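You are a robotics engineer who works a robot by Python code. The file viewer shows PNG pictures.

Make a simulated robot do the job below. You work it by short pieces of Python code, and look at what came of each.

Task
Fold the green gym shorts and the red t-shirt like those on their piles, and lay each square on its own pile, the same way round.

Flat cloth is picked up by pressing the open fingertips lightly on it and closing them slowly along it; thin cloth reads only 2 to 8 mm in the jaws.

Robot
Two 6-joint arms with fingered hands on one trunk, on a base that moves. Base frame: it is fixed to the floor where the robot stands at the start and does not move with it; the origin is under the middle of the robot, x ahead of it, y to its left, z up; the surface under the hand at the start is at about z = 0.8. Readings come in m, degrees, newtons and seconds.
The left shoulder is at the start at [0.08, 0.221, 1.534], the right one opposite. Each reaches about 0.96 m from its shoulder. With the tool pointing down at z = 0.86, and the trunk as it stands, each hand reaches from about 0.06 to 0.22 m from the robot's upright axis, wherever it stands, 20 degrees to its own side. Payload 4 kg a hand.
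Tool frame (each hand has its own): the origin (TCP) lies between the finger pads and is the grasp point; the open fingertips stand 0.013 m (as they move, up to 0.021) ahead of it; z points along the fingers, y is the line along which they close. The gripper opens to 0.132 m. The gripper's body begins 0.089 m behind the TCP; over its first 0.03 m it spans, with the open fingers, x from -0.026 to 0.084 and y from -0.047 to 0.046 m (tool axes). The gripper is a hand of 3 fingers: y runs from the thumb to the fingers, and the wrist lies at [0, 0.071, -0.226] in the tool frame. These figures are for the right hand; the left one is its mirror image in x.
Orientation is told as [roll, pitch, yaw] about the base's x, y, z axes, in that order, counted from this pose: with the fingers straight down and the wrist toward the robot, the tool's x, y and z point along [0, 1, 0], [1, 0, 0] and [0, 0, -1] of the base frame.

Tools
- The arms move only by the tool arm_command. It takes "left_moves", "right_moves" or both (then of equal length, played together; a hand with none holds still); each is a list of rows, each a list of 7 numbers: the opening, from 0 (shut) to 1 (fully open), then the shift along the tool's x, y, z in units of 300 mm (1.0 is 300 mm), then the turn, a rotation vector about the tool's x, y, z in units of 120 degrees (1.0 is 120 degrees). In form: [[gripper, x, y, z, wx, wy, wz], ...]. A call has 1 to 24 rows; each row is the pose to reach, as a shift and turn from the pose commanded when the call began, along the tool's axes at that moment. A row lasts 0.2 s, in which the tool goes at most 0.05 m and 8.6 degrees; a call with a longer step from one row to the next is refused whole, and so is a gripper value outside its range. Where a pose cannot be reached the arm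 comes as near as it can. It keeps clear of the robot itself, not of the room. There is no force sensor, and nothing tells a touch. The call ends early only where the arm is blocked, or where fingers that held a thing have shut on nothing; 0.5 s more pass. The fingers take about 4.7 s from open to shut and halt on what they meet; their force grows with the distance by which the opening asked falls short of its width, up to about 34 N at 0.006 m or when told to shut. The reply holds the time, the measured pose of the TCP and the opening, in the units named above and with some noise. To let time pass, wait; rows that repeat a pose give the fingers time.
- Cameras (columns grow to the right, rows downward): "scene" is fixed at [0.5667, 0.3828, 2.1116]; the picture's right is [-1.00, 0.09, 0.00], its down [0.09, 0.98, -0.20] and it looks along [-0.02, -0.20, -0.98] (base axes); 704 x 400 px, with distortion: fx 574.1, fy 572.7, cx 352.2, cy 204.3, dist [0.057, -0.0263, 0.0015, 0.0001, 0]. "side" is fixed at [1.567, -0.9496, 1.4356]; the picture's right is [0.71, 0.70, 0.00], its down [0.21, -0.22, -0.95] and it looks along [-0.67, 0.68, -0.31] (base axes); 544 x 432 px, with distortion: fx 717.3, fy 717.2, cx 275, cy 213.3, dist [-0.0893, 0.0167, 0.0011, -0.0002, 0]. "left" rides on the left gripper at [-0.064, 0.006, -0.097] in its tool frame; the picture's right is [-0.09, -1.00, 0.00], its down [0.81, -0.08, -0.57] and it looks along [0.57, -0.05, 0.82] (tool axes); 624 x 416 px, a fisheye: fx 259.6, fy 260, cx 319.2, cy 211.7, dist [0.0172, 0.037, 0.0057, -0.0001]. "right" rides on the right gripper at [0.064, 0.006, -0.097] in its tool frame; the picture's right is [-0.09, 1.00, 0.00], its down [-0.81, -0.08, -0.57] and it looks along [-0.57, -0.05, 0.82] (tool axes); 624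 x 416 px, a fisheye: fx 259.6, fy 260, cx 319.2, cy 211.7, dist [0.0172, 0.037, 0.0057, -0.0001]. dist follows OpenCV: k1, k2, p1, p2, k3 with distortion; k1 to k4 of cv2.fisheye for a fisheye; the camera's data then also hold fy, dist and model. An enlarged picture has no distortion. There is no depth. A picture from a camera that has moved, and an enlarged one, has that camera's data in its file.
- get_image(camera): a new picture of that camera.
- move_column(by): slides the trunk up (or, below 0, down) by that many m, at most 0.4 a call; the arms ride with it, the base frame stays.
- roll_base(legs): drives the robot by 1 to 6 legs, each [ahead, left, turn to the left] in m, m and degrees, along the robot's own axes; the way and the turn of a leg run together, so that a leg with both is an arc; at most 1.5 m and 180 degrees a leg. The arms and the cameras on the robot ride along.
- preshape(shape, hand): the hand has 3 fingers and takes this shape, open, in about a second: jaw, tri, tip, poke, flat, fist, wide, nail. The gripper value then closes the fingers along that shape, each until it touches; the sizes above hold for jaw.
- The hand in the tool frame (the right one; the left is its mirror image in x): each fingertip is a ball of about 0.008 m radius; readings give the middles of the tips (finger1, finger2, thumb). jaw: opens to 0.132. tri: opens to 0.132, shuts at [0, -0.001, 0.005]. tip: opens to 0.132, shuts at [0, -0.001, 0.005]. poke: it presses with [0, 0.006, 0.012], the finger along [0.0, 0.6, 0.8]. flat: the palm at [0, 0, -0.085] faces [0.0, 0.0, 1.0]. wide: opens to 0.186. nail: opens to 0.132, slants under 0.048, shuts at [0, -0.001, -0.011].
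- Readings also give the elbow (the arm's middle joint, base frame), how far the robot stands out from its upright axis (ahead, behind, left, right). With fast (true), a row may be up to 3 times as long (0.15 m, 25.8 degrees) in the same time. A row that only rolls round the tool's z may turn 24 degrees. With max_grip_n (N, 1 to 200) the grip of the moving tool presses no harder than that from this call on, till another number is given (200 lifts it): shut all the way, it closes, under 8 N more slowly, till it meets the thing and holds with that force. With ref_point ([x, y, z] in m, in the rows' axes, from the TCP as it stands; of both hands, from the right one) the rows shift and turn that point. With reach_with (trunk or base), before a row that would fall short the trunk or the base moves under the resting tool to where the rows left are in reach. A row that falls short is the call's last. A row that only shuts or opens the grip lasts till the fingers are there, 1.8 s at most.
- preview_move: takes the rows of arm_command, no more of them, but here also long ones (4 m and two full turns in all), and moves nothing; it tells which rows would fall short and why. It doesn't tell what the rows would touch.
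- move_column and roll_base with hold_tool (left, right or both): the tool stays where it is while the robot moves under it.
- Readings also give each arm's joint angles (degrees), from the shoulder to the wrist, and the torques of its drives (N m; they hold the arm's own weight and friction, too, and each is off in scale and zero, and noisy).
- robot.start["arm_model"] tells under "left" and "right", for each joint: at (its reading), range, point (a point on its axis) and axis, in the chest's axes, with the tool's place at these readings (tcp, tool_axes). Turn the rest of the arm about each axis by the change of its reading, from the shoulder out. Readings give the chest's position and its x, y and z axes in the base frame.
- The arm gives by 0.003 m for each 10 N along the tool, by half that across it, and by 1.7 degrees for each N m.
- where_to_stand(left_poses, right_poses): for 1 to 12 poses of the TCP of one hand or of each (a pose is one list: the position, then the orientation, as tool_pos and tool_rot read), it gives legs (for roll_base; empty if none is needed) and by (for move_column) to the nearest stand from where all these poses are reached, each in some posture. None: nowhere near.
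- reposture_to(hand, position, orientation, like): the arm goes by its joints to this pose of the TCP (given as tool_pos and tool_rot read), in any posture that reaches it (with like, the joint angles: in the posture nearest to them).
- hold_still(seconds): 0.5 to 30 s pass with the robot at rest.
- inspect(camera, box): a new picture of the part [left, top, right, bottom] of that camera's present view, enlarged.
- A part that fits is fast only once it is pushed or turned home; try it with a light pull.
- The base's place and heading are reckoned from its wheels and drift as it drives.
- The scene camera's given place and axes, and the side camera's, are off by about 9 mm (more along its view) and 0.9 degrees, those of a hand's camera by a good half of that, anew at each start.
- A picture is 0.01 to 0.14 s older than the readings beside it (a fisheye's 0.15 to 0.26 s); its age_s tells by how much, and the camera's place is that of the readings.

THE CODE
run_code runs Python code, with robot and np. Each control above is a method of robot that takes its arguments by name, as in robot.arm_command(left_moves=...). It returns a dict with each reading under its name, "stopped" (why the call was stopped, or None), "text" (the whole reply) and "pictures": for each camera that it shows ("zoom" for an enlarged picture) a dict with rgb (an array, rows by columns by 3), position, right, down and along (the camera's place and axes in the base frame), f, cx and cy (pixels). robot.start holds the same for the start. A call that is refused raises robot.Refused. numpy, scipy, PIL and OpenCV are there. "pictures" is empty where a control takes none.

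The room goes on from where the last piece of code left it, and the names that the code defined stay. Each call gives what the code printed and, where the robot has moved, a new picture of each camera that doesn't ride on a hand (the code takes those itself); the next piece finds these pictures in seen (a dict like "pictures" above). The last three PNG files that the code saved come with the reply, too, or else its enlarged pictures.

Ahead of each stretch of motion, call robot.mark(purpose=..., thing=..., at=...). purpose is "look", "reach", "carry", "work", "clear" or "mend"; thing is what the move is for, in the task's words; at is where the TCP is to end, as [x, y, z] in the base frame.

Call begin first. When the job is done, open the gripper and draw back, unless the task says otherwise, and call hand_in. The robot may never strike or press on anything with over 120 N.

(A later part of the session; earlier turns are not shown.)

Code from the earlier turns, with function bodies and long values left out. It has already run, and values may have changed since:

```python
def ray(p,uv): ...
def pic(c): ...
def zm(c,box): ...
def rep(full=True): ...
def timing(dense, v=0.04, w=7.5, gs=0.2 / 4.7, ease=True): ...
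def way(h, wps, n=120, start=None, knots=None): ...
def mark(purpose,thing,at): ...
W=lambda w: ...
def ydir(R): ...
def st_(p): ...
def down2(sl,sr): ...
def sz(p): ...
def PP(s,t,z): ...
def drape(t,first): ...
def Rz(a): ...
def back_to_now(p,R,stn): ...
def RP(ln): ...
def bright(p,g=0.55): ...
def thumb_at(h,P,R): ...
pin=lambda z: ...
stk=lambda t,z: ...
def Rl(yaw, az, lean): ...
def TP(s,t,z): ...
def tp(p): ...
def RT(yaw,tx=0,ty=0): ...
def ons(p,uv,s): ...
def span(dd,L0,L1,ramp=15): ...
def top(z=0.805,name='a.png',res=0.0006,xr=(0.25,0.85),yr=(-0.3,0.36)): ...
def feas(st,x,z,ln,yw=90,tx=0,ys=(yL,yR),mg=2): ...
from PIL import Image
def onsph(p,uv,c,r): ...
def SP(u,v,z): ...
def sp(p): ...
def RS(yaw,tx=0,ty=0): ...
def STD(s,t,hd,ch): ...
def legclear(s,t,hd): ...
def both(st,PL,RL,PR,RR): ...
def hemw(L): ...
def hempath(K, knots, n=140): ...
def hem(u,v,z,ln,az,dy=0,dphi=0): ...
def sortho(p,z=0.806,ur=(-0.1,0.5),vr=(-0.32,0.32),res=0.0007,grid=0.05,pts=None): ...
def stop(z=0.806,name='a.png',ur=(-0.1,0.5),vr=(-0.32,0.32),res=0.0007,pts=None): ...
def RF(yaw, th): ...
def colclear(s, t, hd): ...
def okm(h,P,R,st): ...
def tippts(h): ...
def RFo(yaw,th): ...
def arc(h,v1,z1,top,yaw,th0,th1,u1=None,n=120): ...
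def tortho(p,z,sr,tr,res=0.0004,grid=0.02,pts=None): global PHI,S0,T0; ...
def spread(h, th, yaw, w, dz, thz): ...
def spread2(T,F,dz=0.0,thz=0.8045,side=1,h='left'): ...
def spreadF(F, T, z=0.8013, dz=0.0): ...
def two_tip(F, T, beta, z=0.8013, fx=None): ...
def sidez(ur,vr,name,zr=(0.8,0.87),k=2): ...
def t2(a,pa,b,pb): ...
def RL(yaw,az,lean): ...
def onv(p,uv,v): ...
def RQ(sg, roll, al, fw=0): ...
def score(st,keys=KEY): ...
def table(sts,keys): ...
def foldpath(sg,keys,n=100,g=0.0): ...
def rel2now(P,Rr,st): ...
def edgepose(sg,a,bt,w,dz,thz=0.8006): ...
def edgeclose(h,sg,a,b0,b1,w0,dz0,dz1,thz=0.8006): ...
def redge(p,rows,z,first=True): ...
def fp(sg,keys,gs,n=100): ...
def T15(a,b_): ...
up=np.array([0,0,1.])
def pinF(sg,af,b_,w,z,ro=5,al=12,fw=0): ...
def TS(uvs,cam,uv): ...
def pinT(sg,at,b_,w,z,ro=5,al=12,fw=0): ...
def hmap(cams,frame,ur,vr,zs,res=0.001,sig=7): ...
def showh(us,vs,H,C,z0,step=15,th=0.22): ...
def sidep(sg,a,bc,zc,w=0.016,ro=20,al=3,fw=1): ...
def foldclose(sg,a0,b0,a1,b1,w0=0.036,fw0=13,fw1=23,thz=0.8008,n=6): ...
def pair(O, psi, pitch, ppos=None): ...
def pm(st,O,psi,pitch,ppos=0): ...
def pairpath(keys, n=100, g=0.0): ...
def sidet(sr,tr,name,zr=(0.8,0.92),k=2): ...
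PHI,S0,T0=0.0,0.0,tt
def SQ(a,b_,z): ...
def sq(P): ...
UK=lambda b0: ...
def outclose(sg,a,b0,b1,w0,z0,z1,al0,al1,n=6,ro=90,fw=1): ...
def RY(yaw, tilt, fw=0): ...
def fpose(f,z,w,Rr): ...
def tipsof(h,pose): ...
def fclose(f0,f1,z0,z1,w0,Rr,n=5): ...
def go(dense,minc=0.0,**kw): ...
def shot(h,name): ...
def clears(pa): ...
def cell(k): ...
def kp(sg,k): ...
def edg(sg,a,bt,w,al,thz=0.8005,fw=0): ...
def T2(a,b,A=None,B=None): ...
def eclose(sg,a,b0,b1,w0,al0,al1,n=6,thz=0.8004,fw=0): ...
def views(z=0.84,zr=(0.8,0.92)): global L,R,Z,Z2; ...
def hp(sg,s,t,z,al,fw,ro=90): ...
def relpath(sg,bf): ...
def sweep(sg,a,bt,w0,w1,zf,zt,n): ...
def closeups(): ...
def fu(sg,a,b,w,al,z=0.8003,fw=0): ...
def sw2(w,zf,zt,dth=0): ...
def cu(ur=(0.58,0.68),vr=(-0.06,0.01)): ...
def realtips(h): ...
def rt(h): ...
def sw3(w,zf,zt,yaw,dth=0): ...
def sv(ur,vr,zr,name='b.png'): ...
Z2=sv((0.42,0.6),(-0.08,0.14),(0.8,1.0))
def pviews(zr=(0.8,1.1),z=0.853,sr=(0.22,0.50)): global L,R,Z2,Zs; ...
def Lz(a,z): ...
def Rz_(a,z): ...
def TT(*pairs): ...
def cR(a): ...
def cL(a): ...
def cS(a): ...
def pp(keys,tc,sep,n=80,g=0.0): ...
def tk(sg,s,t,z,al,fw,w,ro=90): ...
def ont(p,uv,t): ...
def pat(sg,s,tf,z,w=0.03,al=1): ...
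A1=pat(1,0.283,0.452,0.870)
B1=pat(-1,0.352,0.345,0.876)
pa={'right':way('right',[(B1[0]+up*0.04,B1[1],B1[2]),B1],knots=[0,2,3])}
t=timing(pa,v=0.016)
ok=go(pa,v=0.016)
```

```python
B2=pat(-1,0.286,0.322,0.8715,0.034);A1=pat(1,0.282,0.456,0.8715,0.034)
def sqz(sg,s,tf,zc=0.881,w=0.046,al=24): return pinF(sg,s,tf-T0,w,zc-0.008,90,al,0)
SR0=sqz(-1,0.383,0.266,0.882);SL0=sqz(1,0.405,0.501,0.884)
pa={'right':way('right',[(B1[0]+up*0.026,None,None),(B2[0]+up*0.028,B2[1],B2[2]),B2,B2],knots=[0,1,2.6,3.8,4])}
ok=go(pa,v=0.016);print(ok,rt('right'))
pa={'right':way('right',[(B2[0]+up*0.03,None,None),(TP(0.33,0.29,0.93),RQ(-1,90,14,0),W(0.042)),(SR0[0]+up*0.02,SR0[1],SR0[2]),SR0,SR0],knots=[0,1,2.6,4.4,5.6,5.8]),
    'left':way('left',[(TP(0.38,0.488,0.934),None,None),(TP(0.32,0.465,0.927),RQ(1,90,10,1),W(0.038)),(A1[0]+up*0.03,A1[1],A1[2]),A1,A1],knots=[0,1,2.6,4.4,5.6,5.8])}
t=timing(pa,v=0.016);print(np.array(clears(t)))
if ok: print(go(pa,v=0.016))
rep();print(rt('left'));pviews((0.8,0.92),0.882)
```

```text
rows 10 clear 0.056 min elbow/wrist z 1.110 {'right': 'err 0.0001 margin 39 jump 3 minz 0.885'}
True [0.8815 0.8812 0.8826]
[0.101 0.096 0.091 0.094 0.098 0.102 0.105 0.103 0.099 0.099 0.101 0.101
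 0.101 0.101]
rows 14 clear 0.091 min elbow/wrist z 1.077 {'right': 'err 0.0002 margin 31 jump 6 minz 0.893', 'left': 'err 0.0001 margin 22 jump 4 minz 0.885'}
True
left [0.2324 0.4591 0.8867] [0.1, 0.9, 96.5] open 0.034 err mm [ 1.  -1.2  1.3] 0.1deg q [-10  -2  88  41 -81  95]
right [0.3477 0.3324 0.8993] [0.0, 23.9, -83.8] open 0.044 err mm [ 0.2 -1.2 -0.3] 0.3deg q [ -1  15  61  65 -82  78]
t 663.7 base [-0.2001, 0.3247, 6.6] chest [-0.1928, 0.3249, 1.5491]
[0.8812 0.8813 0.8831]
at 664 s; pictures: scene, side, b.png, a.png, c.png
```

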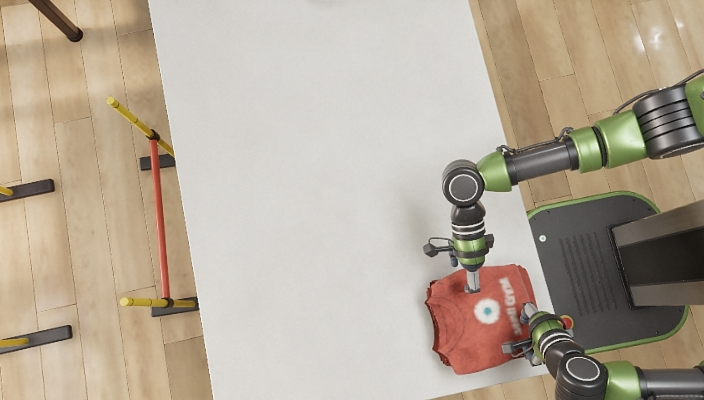

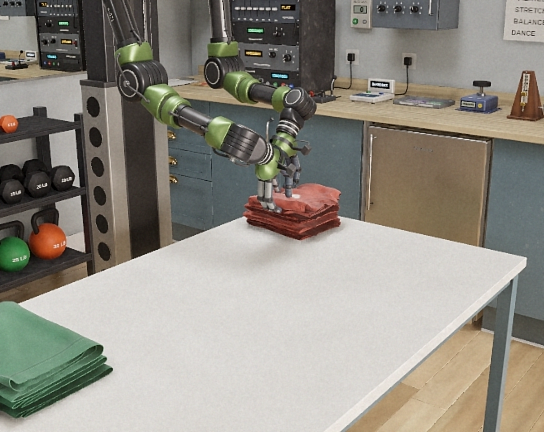

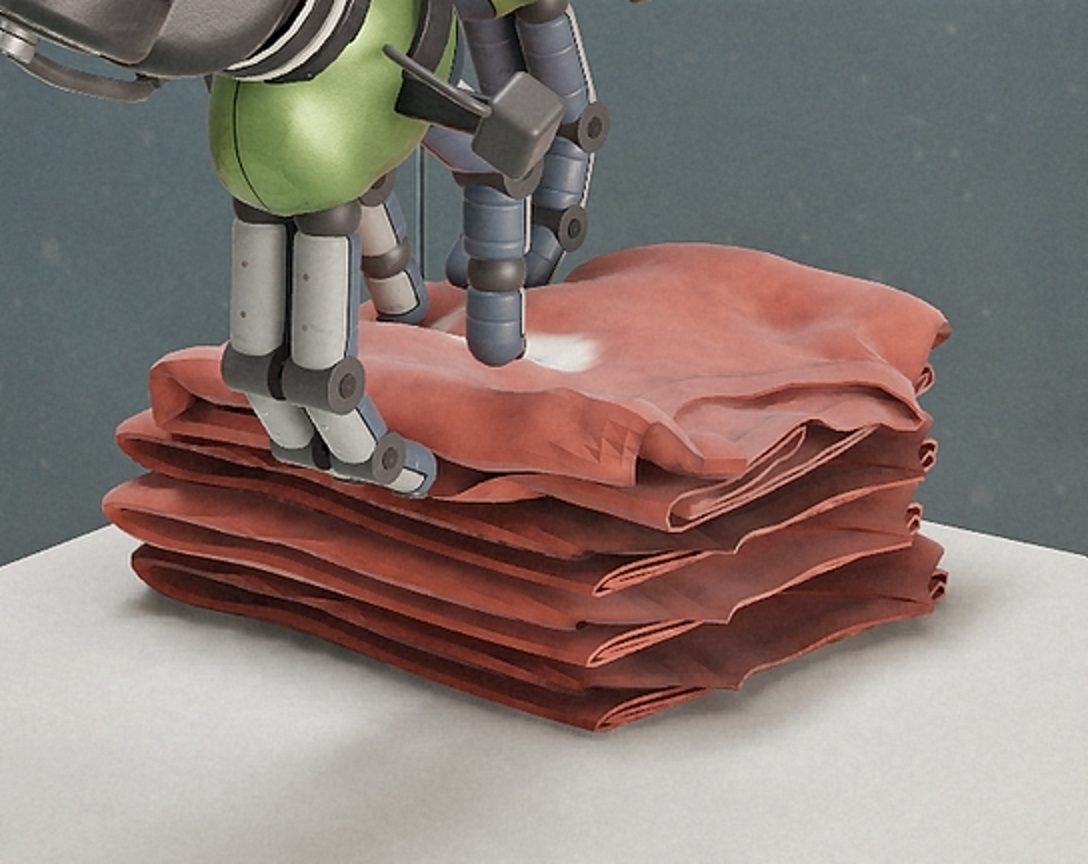

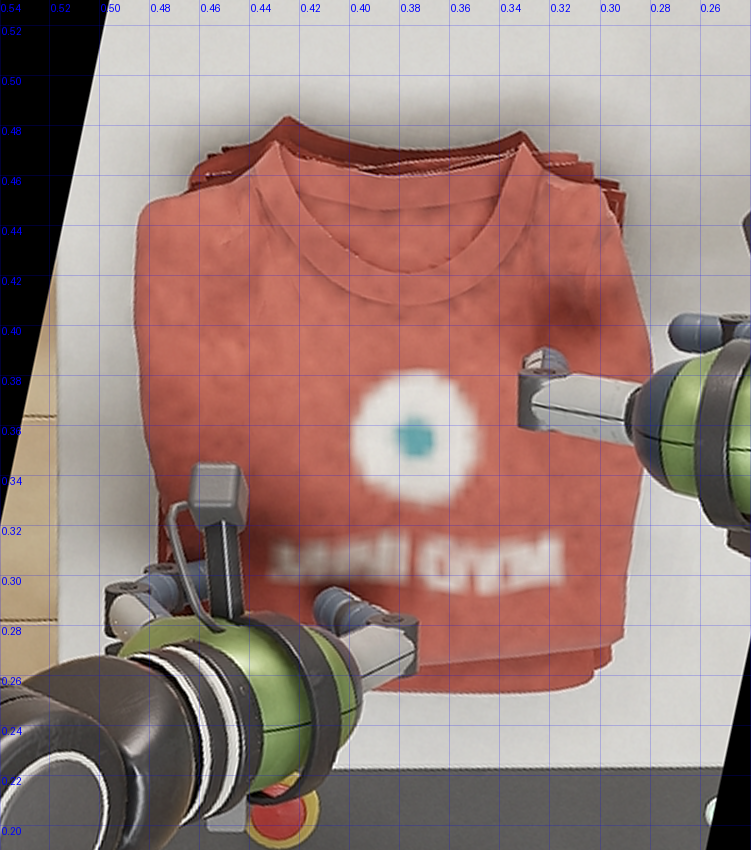

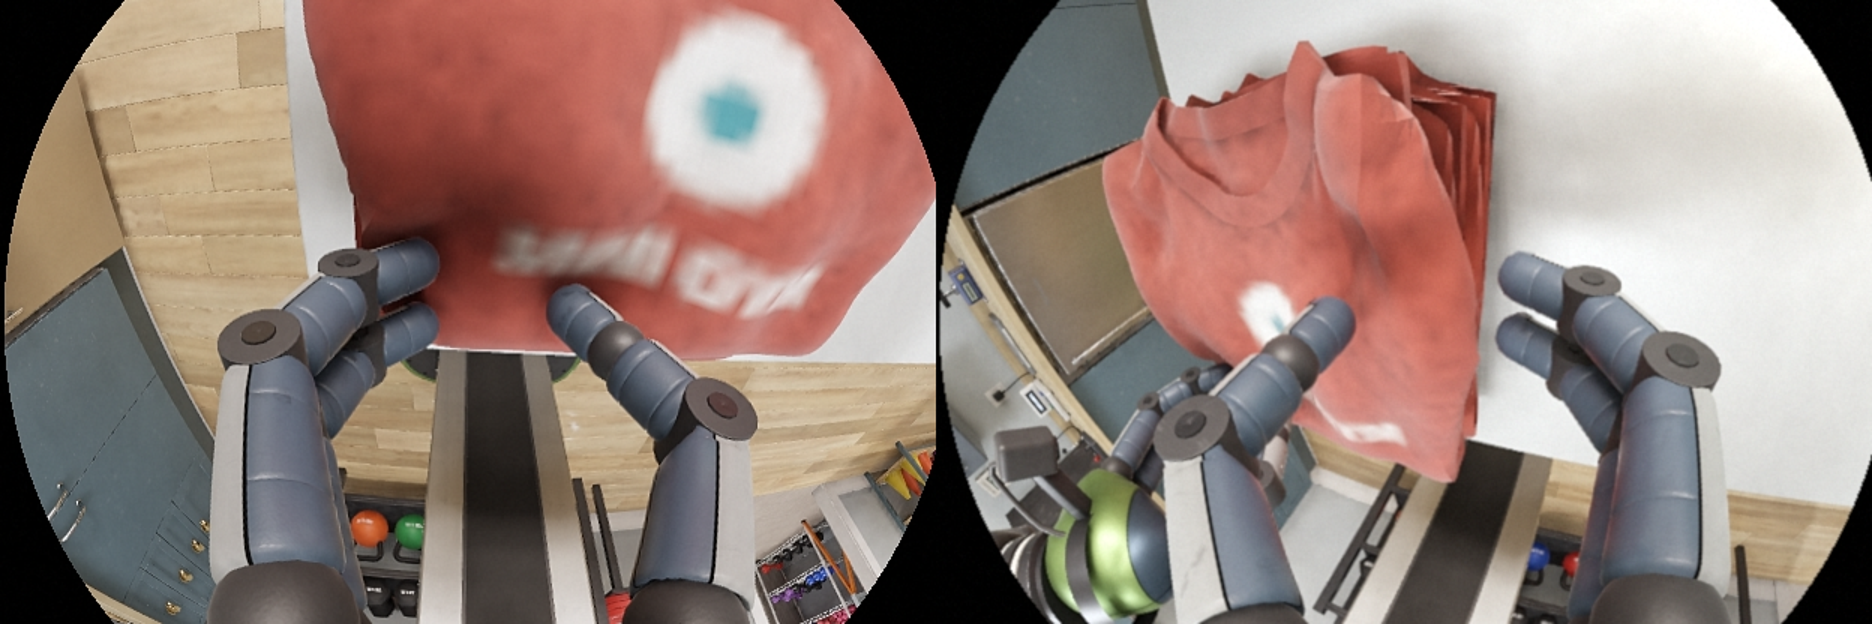

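```python
SL0=sqz(1,0.405,0.503,0.883)
mark('work','red t-shirt',SL0[0])
pa={'left':way('left',[(A1[0]+up*0.03,None,None),(TP(0.34,0.47,0.932),RQ(1,90,15,0),W(0.042)),(SL0[0]+up*0.026,SL0[1],SL0[2]),SL0],knots=[0,1,2.6,4.4,5.6])}
ok=go(pa,v=0.018);print(ok)
SR1=sqz(-1,0.383,0.304,0.881);SL1=sqz(1,0.405,0.474,0.882)
pa={'left':way('left',[SL1]),'right':way('right',[SR1])}
if ok: print(go(pa,v=0.007))
rep();pviews((0.8,0.92),0.882)
```

```text
rows 13 clear 0.101 min elbow/wrist z 1.078 {'left': 'err 0.0002 margin 23 jump 7 minz 0.894'}
True
rows 7 clear 0.050 min elbow/wrist z 1.076 {'left': 'err 0.0001 margin 26 jump 2 minz 0.900', 'right': 'err 0.0001 margin 33 jump 2 minz 0.899'}
True
left [0.3523 0.4905 0.8992] [-0.1, 23.9, 96.2] open 0.045 err mm [ 0.6 -0.4 -0.4] 0.3deg q [  4  20  54  64 -87  73]
right [0.3436 0.3707 0.8984] [0.0, 23.9, -83.7] open 0.044 err mm [ 0.4 -0.6 -0.2] 0.2deg q [ -6  16  60  66 -78  80]
t 668.9 base [-0.2001, 0.3247, 6.6] chest [-0.1914, 0.3256, 1.549]
at 669 s; pictures: scene, side, b.png, a.png, c.png
```

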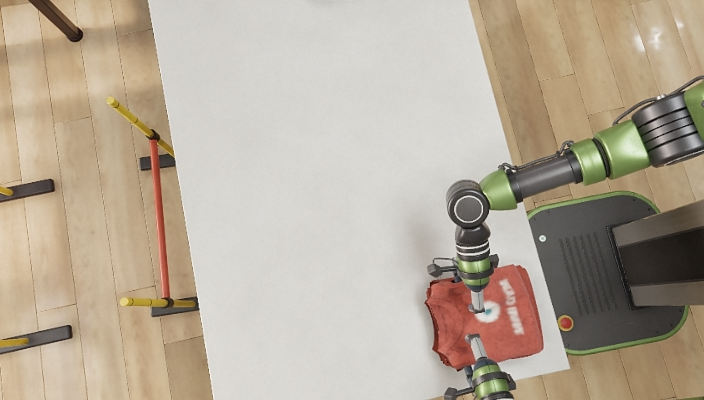

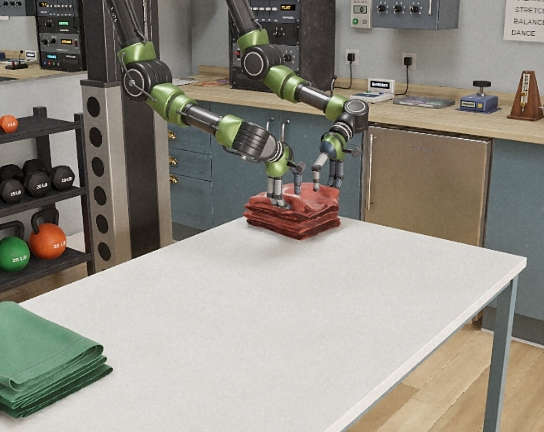

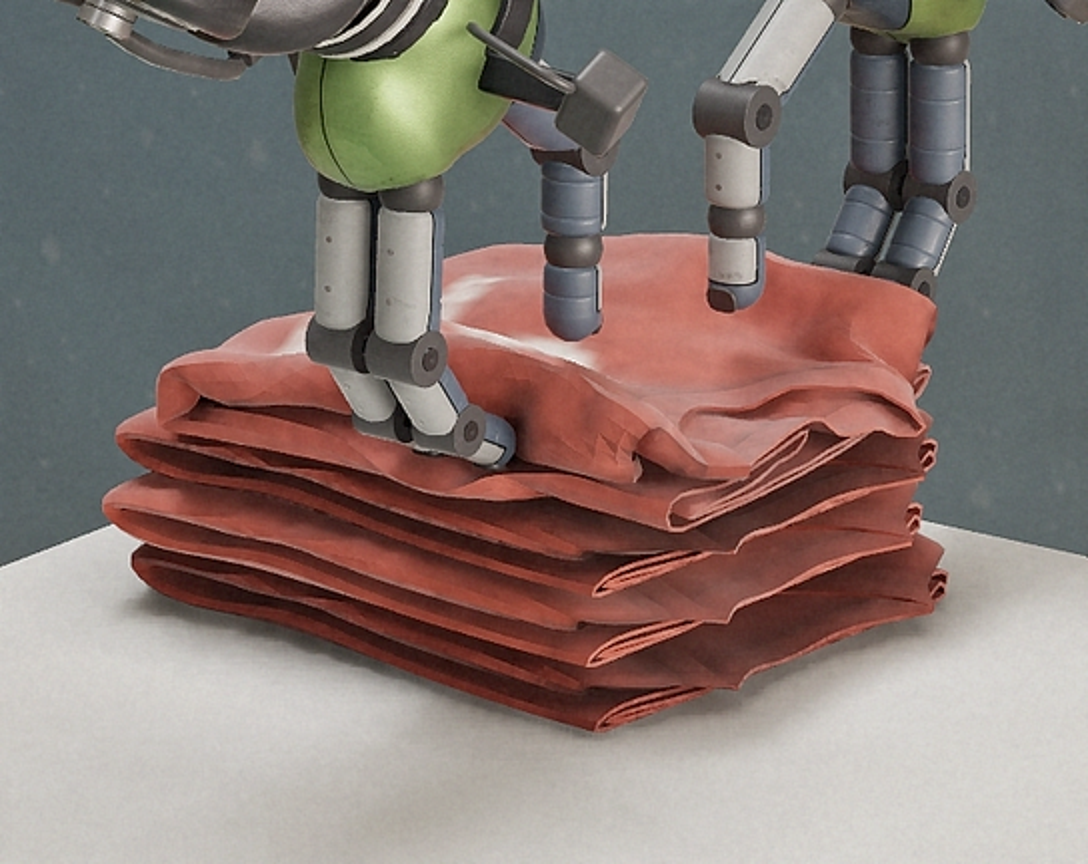

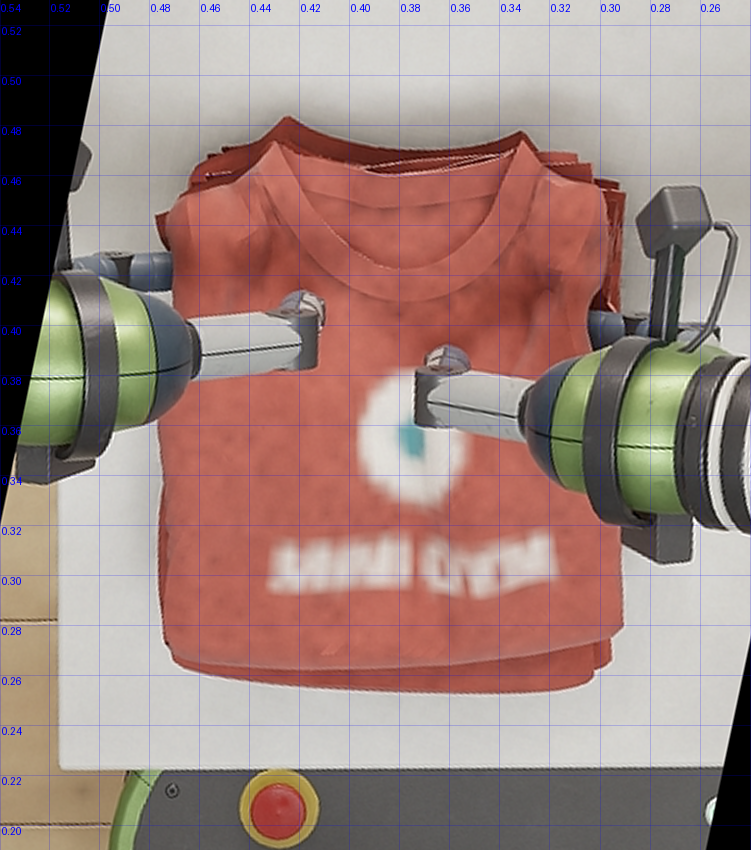

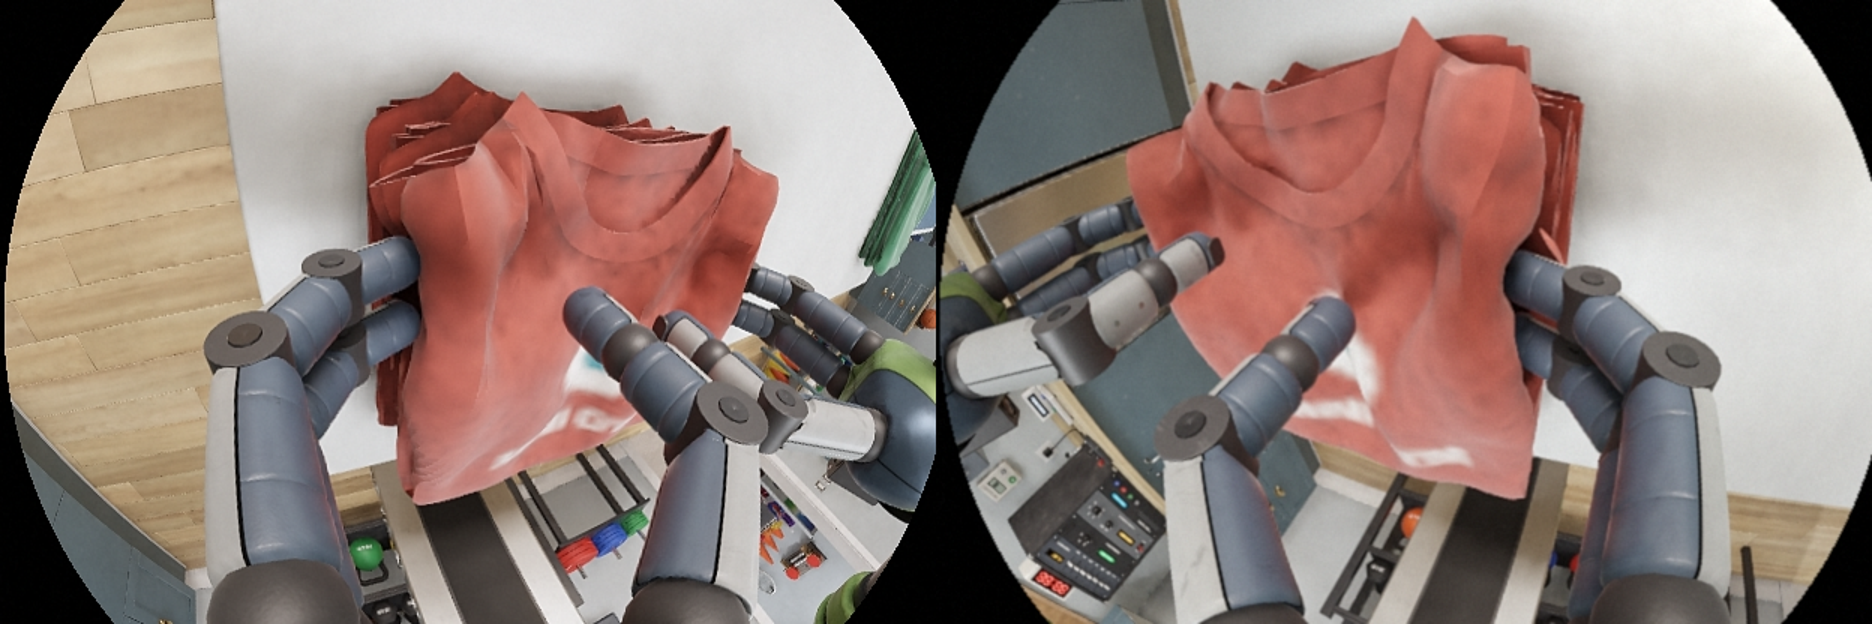

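```python
mark('clear','red t-shirt',TP(0.39,0.25,0.95))
pa={'left':way('left',[sqz(1,0.405,0.50,0.886),sqz(1,0.40,0.525,0.925,0.05,20)]),'right':way('right',[sqz(-1,0.383,0.274,0.885),sqz(-1,0.38,0.245,0.925,0.05,20)])}
print(go(pa,v=0.016));rep();pviews((0.8,0.92),0.882)
```

```text
rows 7 clear 0.063 min elbow/wrist z 1.076 {'left': 'err 0.0002 margin 21 jump 4 minz 0.900', 'right': 'err 0.0002 margin 28 jump 4 minz 0.899'}
True
left [0.3419 0.5373 0.9418] [-0.2, 20.0, 96.3] open 0.0488 err mm [ 0.6 -0.7  0.3] 0.2deg q [  9  17  68  59 -95  81]
right [0.3466 0.3143 0.9411] [-0.2, 20.2, -83.7] open 0.0486 err mm [ 0.1 -1.1 -0.4] 0.3deg q [  0  12  74  60 -88  87]
t 670.8 base [-0.2001, 0.3247, 6.6] chest [-0.1916, 0.3255, 1.549]
at 671 s; pictures: scene, side, b.png, a.png, c.png
```

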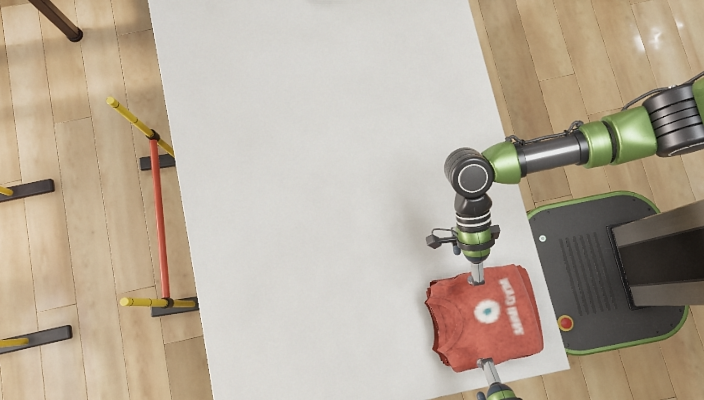

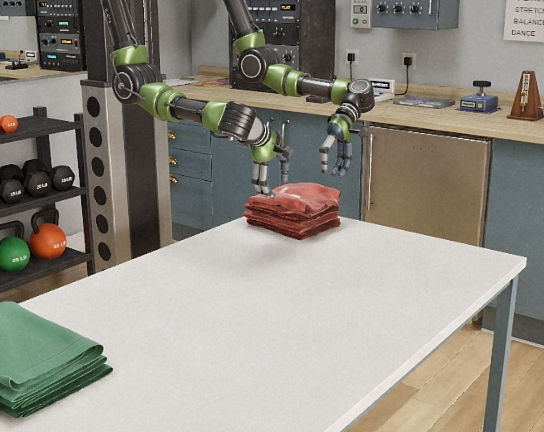

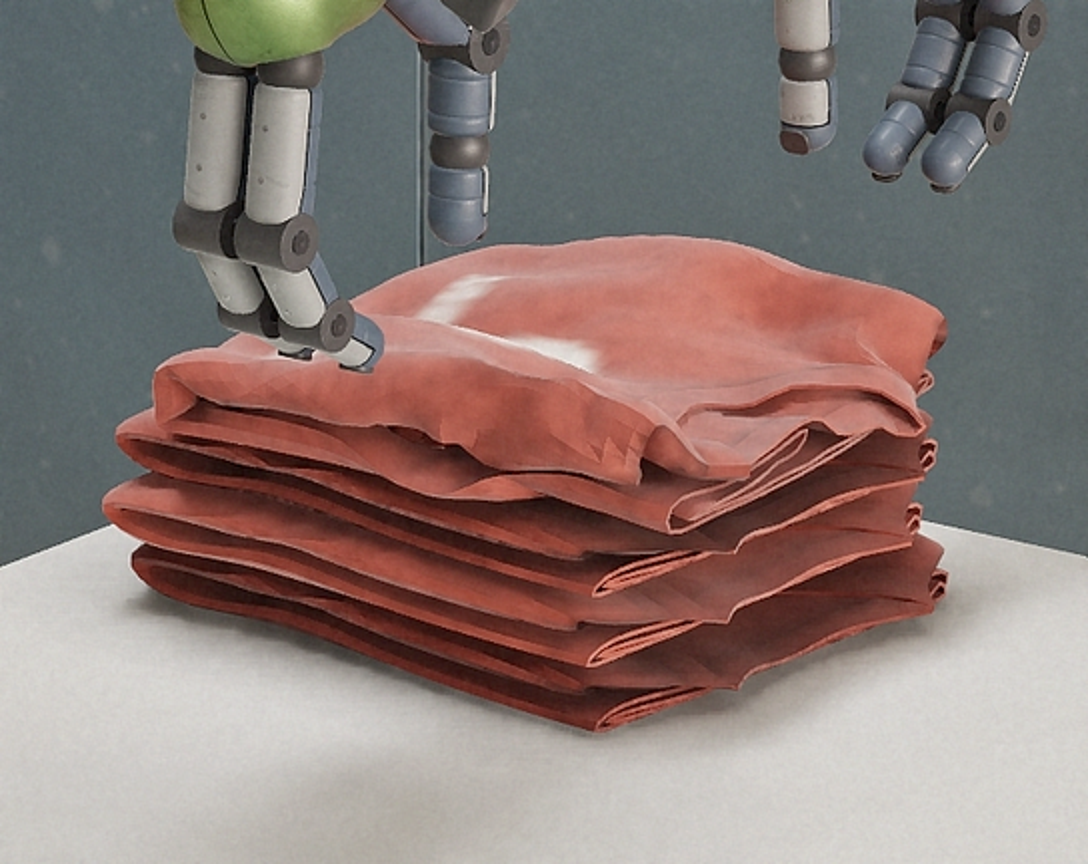

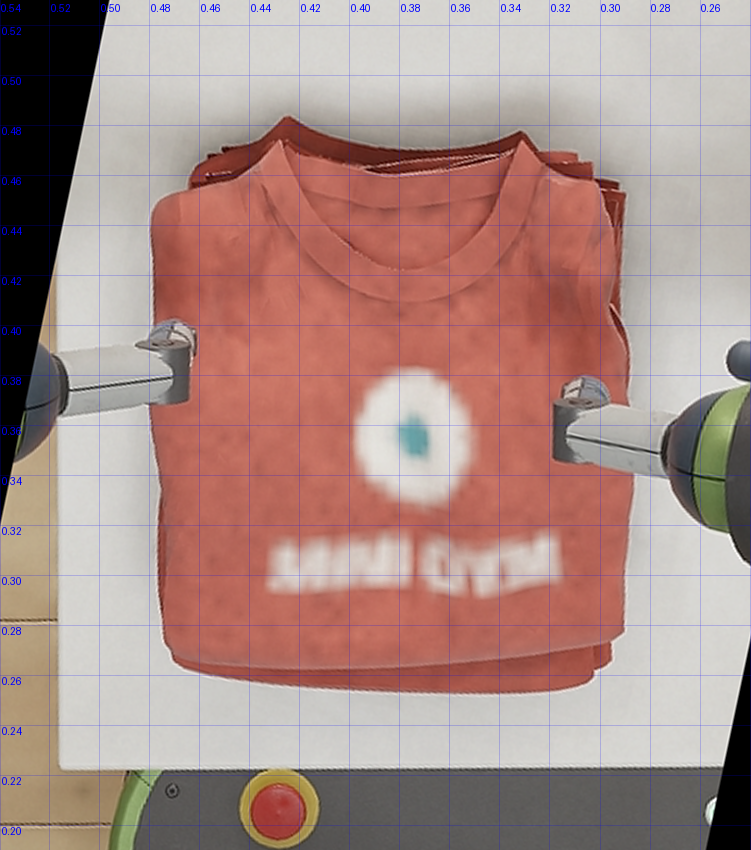

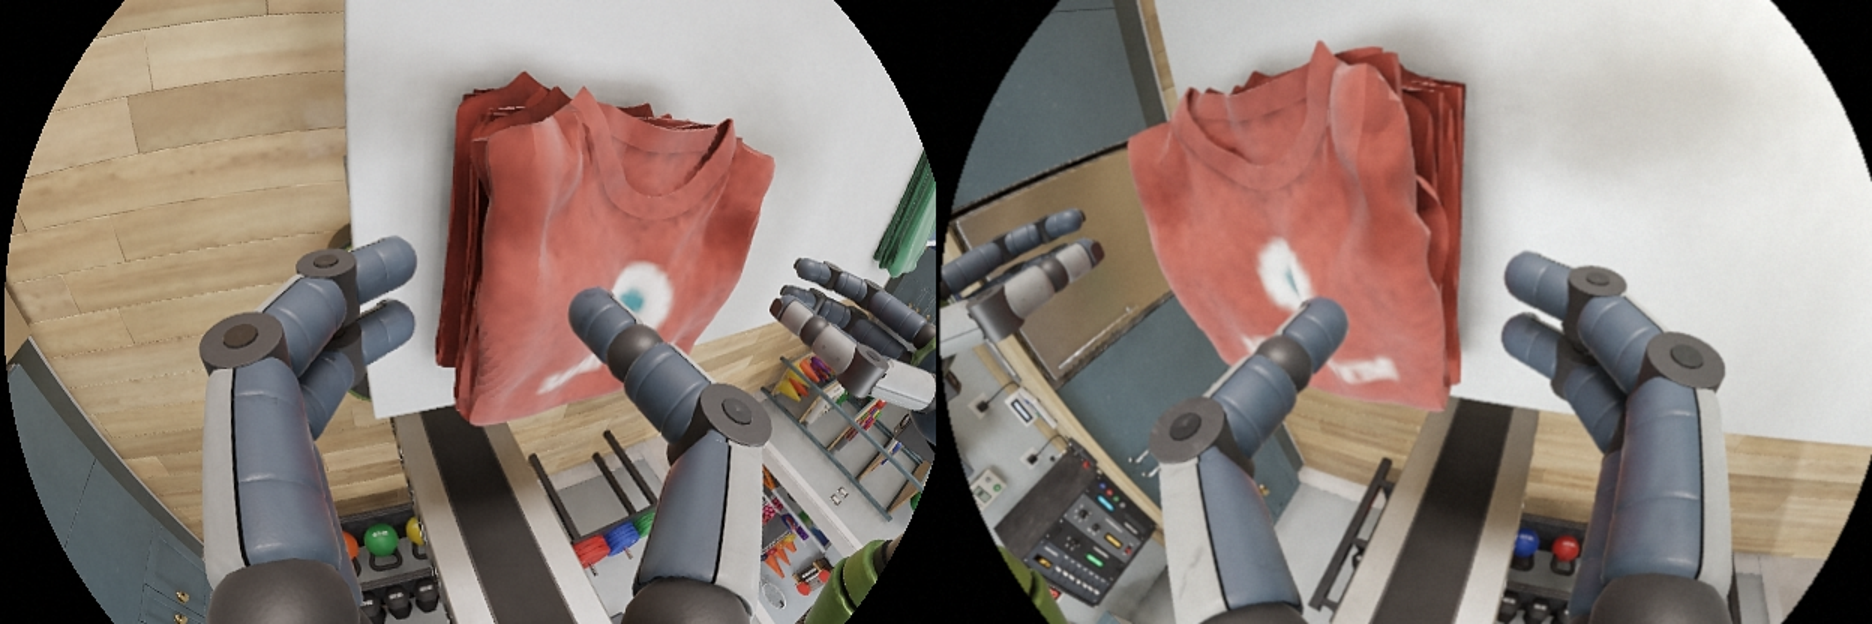

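```python
mark('clear','red t-shirt',TP(0.30,0.20,1.04))
pa={'left':way('left',[tk(1,0.375,0.52,0.985,16,4,0.075),tk(1,0.30,0.56,1.04,12,10,0.11)]),'right':way('right',[tk(-1,0.365,0.245,0.985,16,4,0.075),tk(-1,0.30,0.19,1.04,12,10,0.11)])}
print(go(pa,v=0.03));rep()
Z2=sidet((0.22,0.50),(0.29,0.48),'b.png',(0.8,0.92))
p=pic('scene');Zs=zm('scene',[400,240,570,390]);im1=tortho(bright(Zs,0.9),0.882,(0.19,0.53),(0.24,0.54),0.0005,0.05)
im1.save('a.png')
Zg=zm('side',[0,270,170,430]);Image.fromarray(bright(Zg,0.9)['rgb'].astype(np.uint8)).resize((1088,864),Image.BICUBIC).save('c.png')
```

```text
rows 13 clear 0.156 min elbow/wrist z 1.134 {'left': 'err 0.0001 margin 6 jump 4 minz 0.945', 'right': 'err 0.0001 margin 14 jump 4 minz 0.945'}
True
left [0.2353 0.5891 1.04  ] [-10.1, 11.7, 94.2] open 0.11 err mm [ 0.6 -1.3  0. ] 0.3deg q [  18   -3  111   56 -109   86]
right [0.2772 0.2222 1.04  ] [10.1, 12.2, -81.3] open 0.112 err mm [ 0.6 -0.5  0. ] 0.4deg q [   9   -5  113   55 -102   92]
t 673.9 base [-0.2001, 0.3247, 6.6] chest [-0.1928, 0.3253, 1.549]
at 674 s; pictures: scene, side, b.png, a.png, c.png
```

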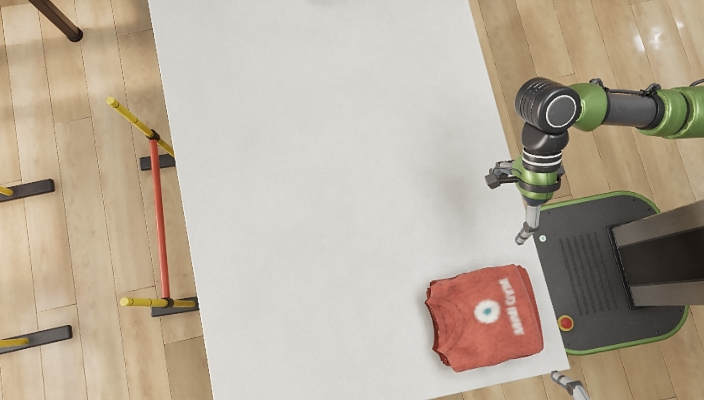

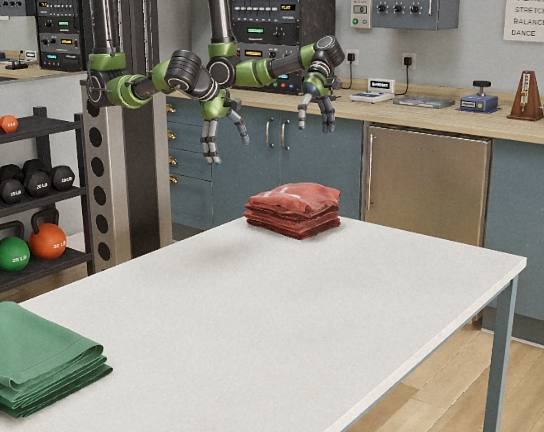

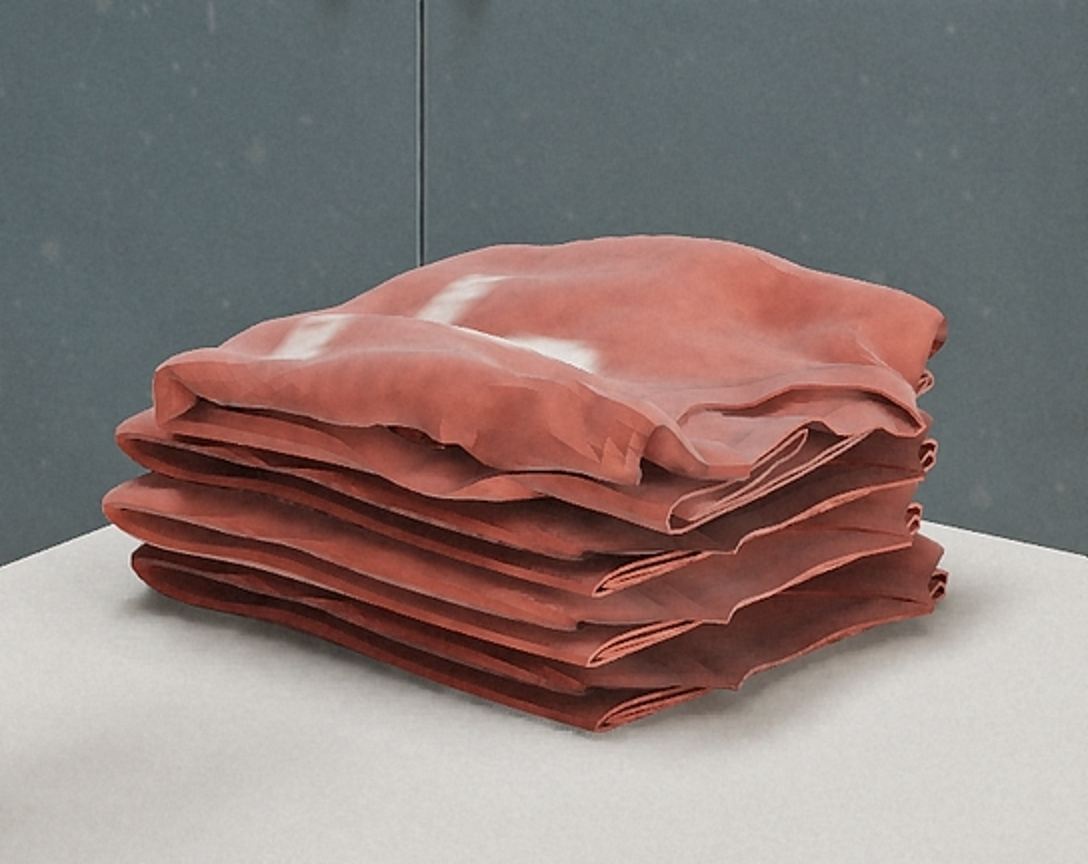

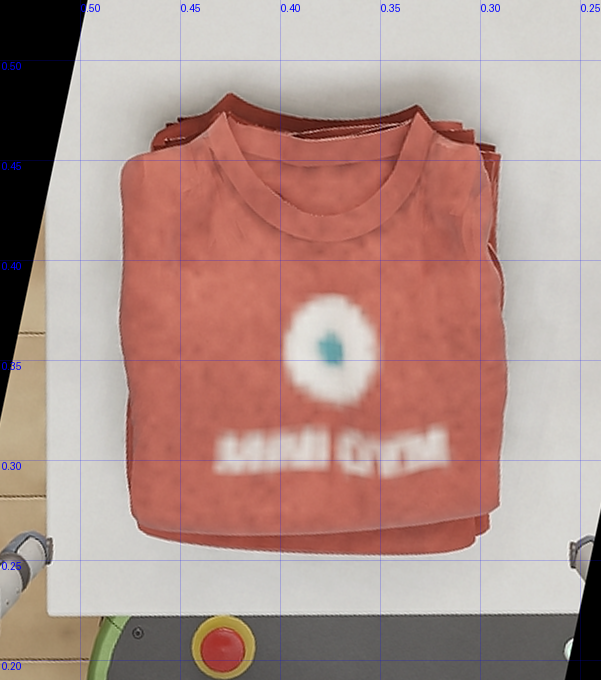

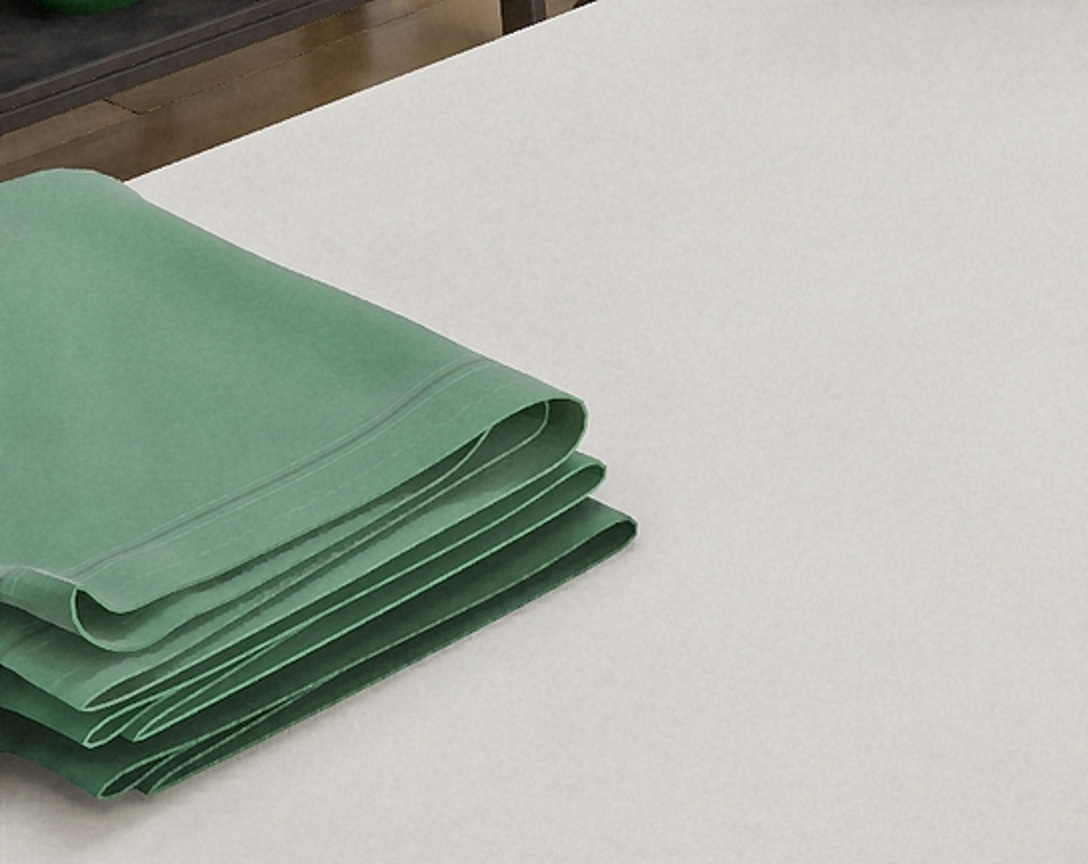

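Request:
hand_in()

```text
Handed in.
```

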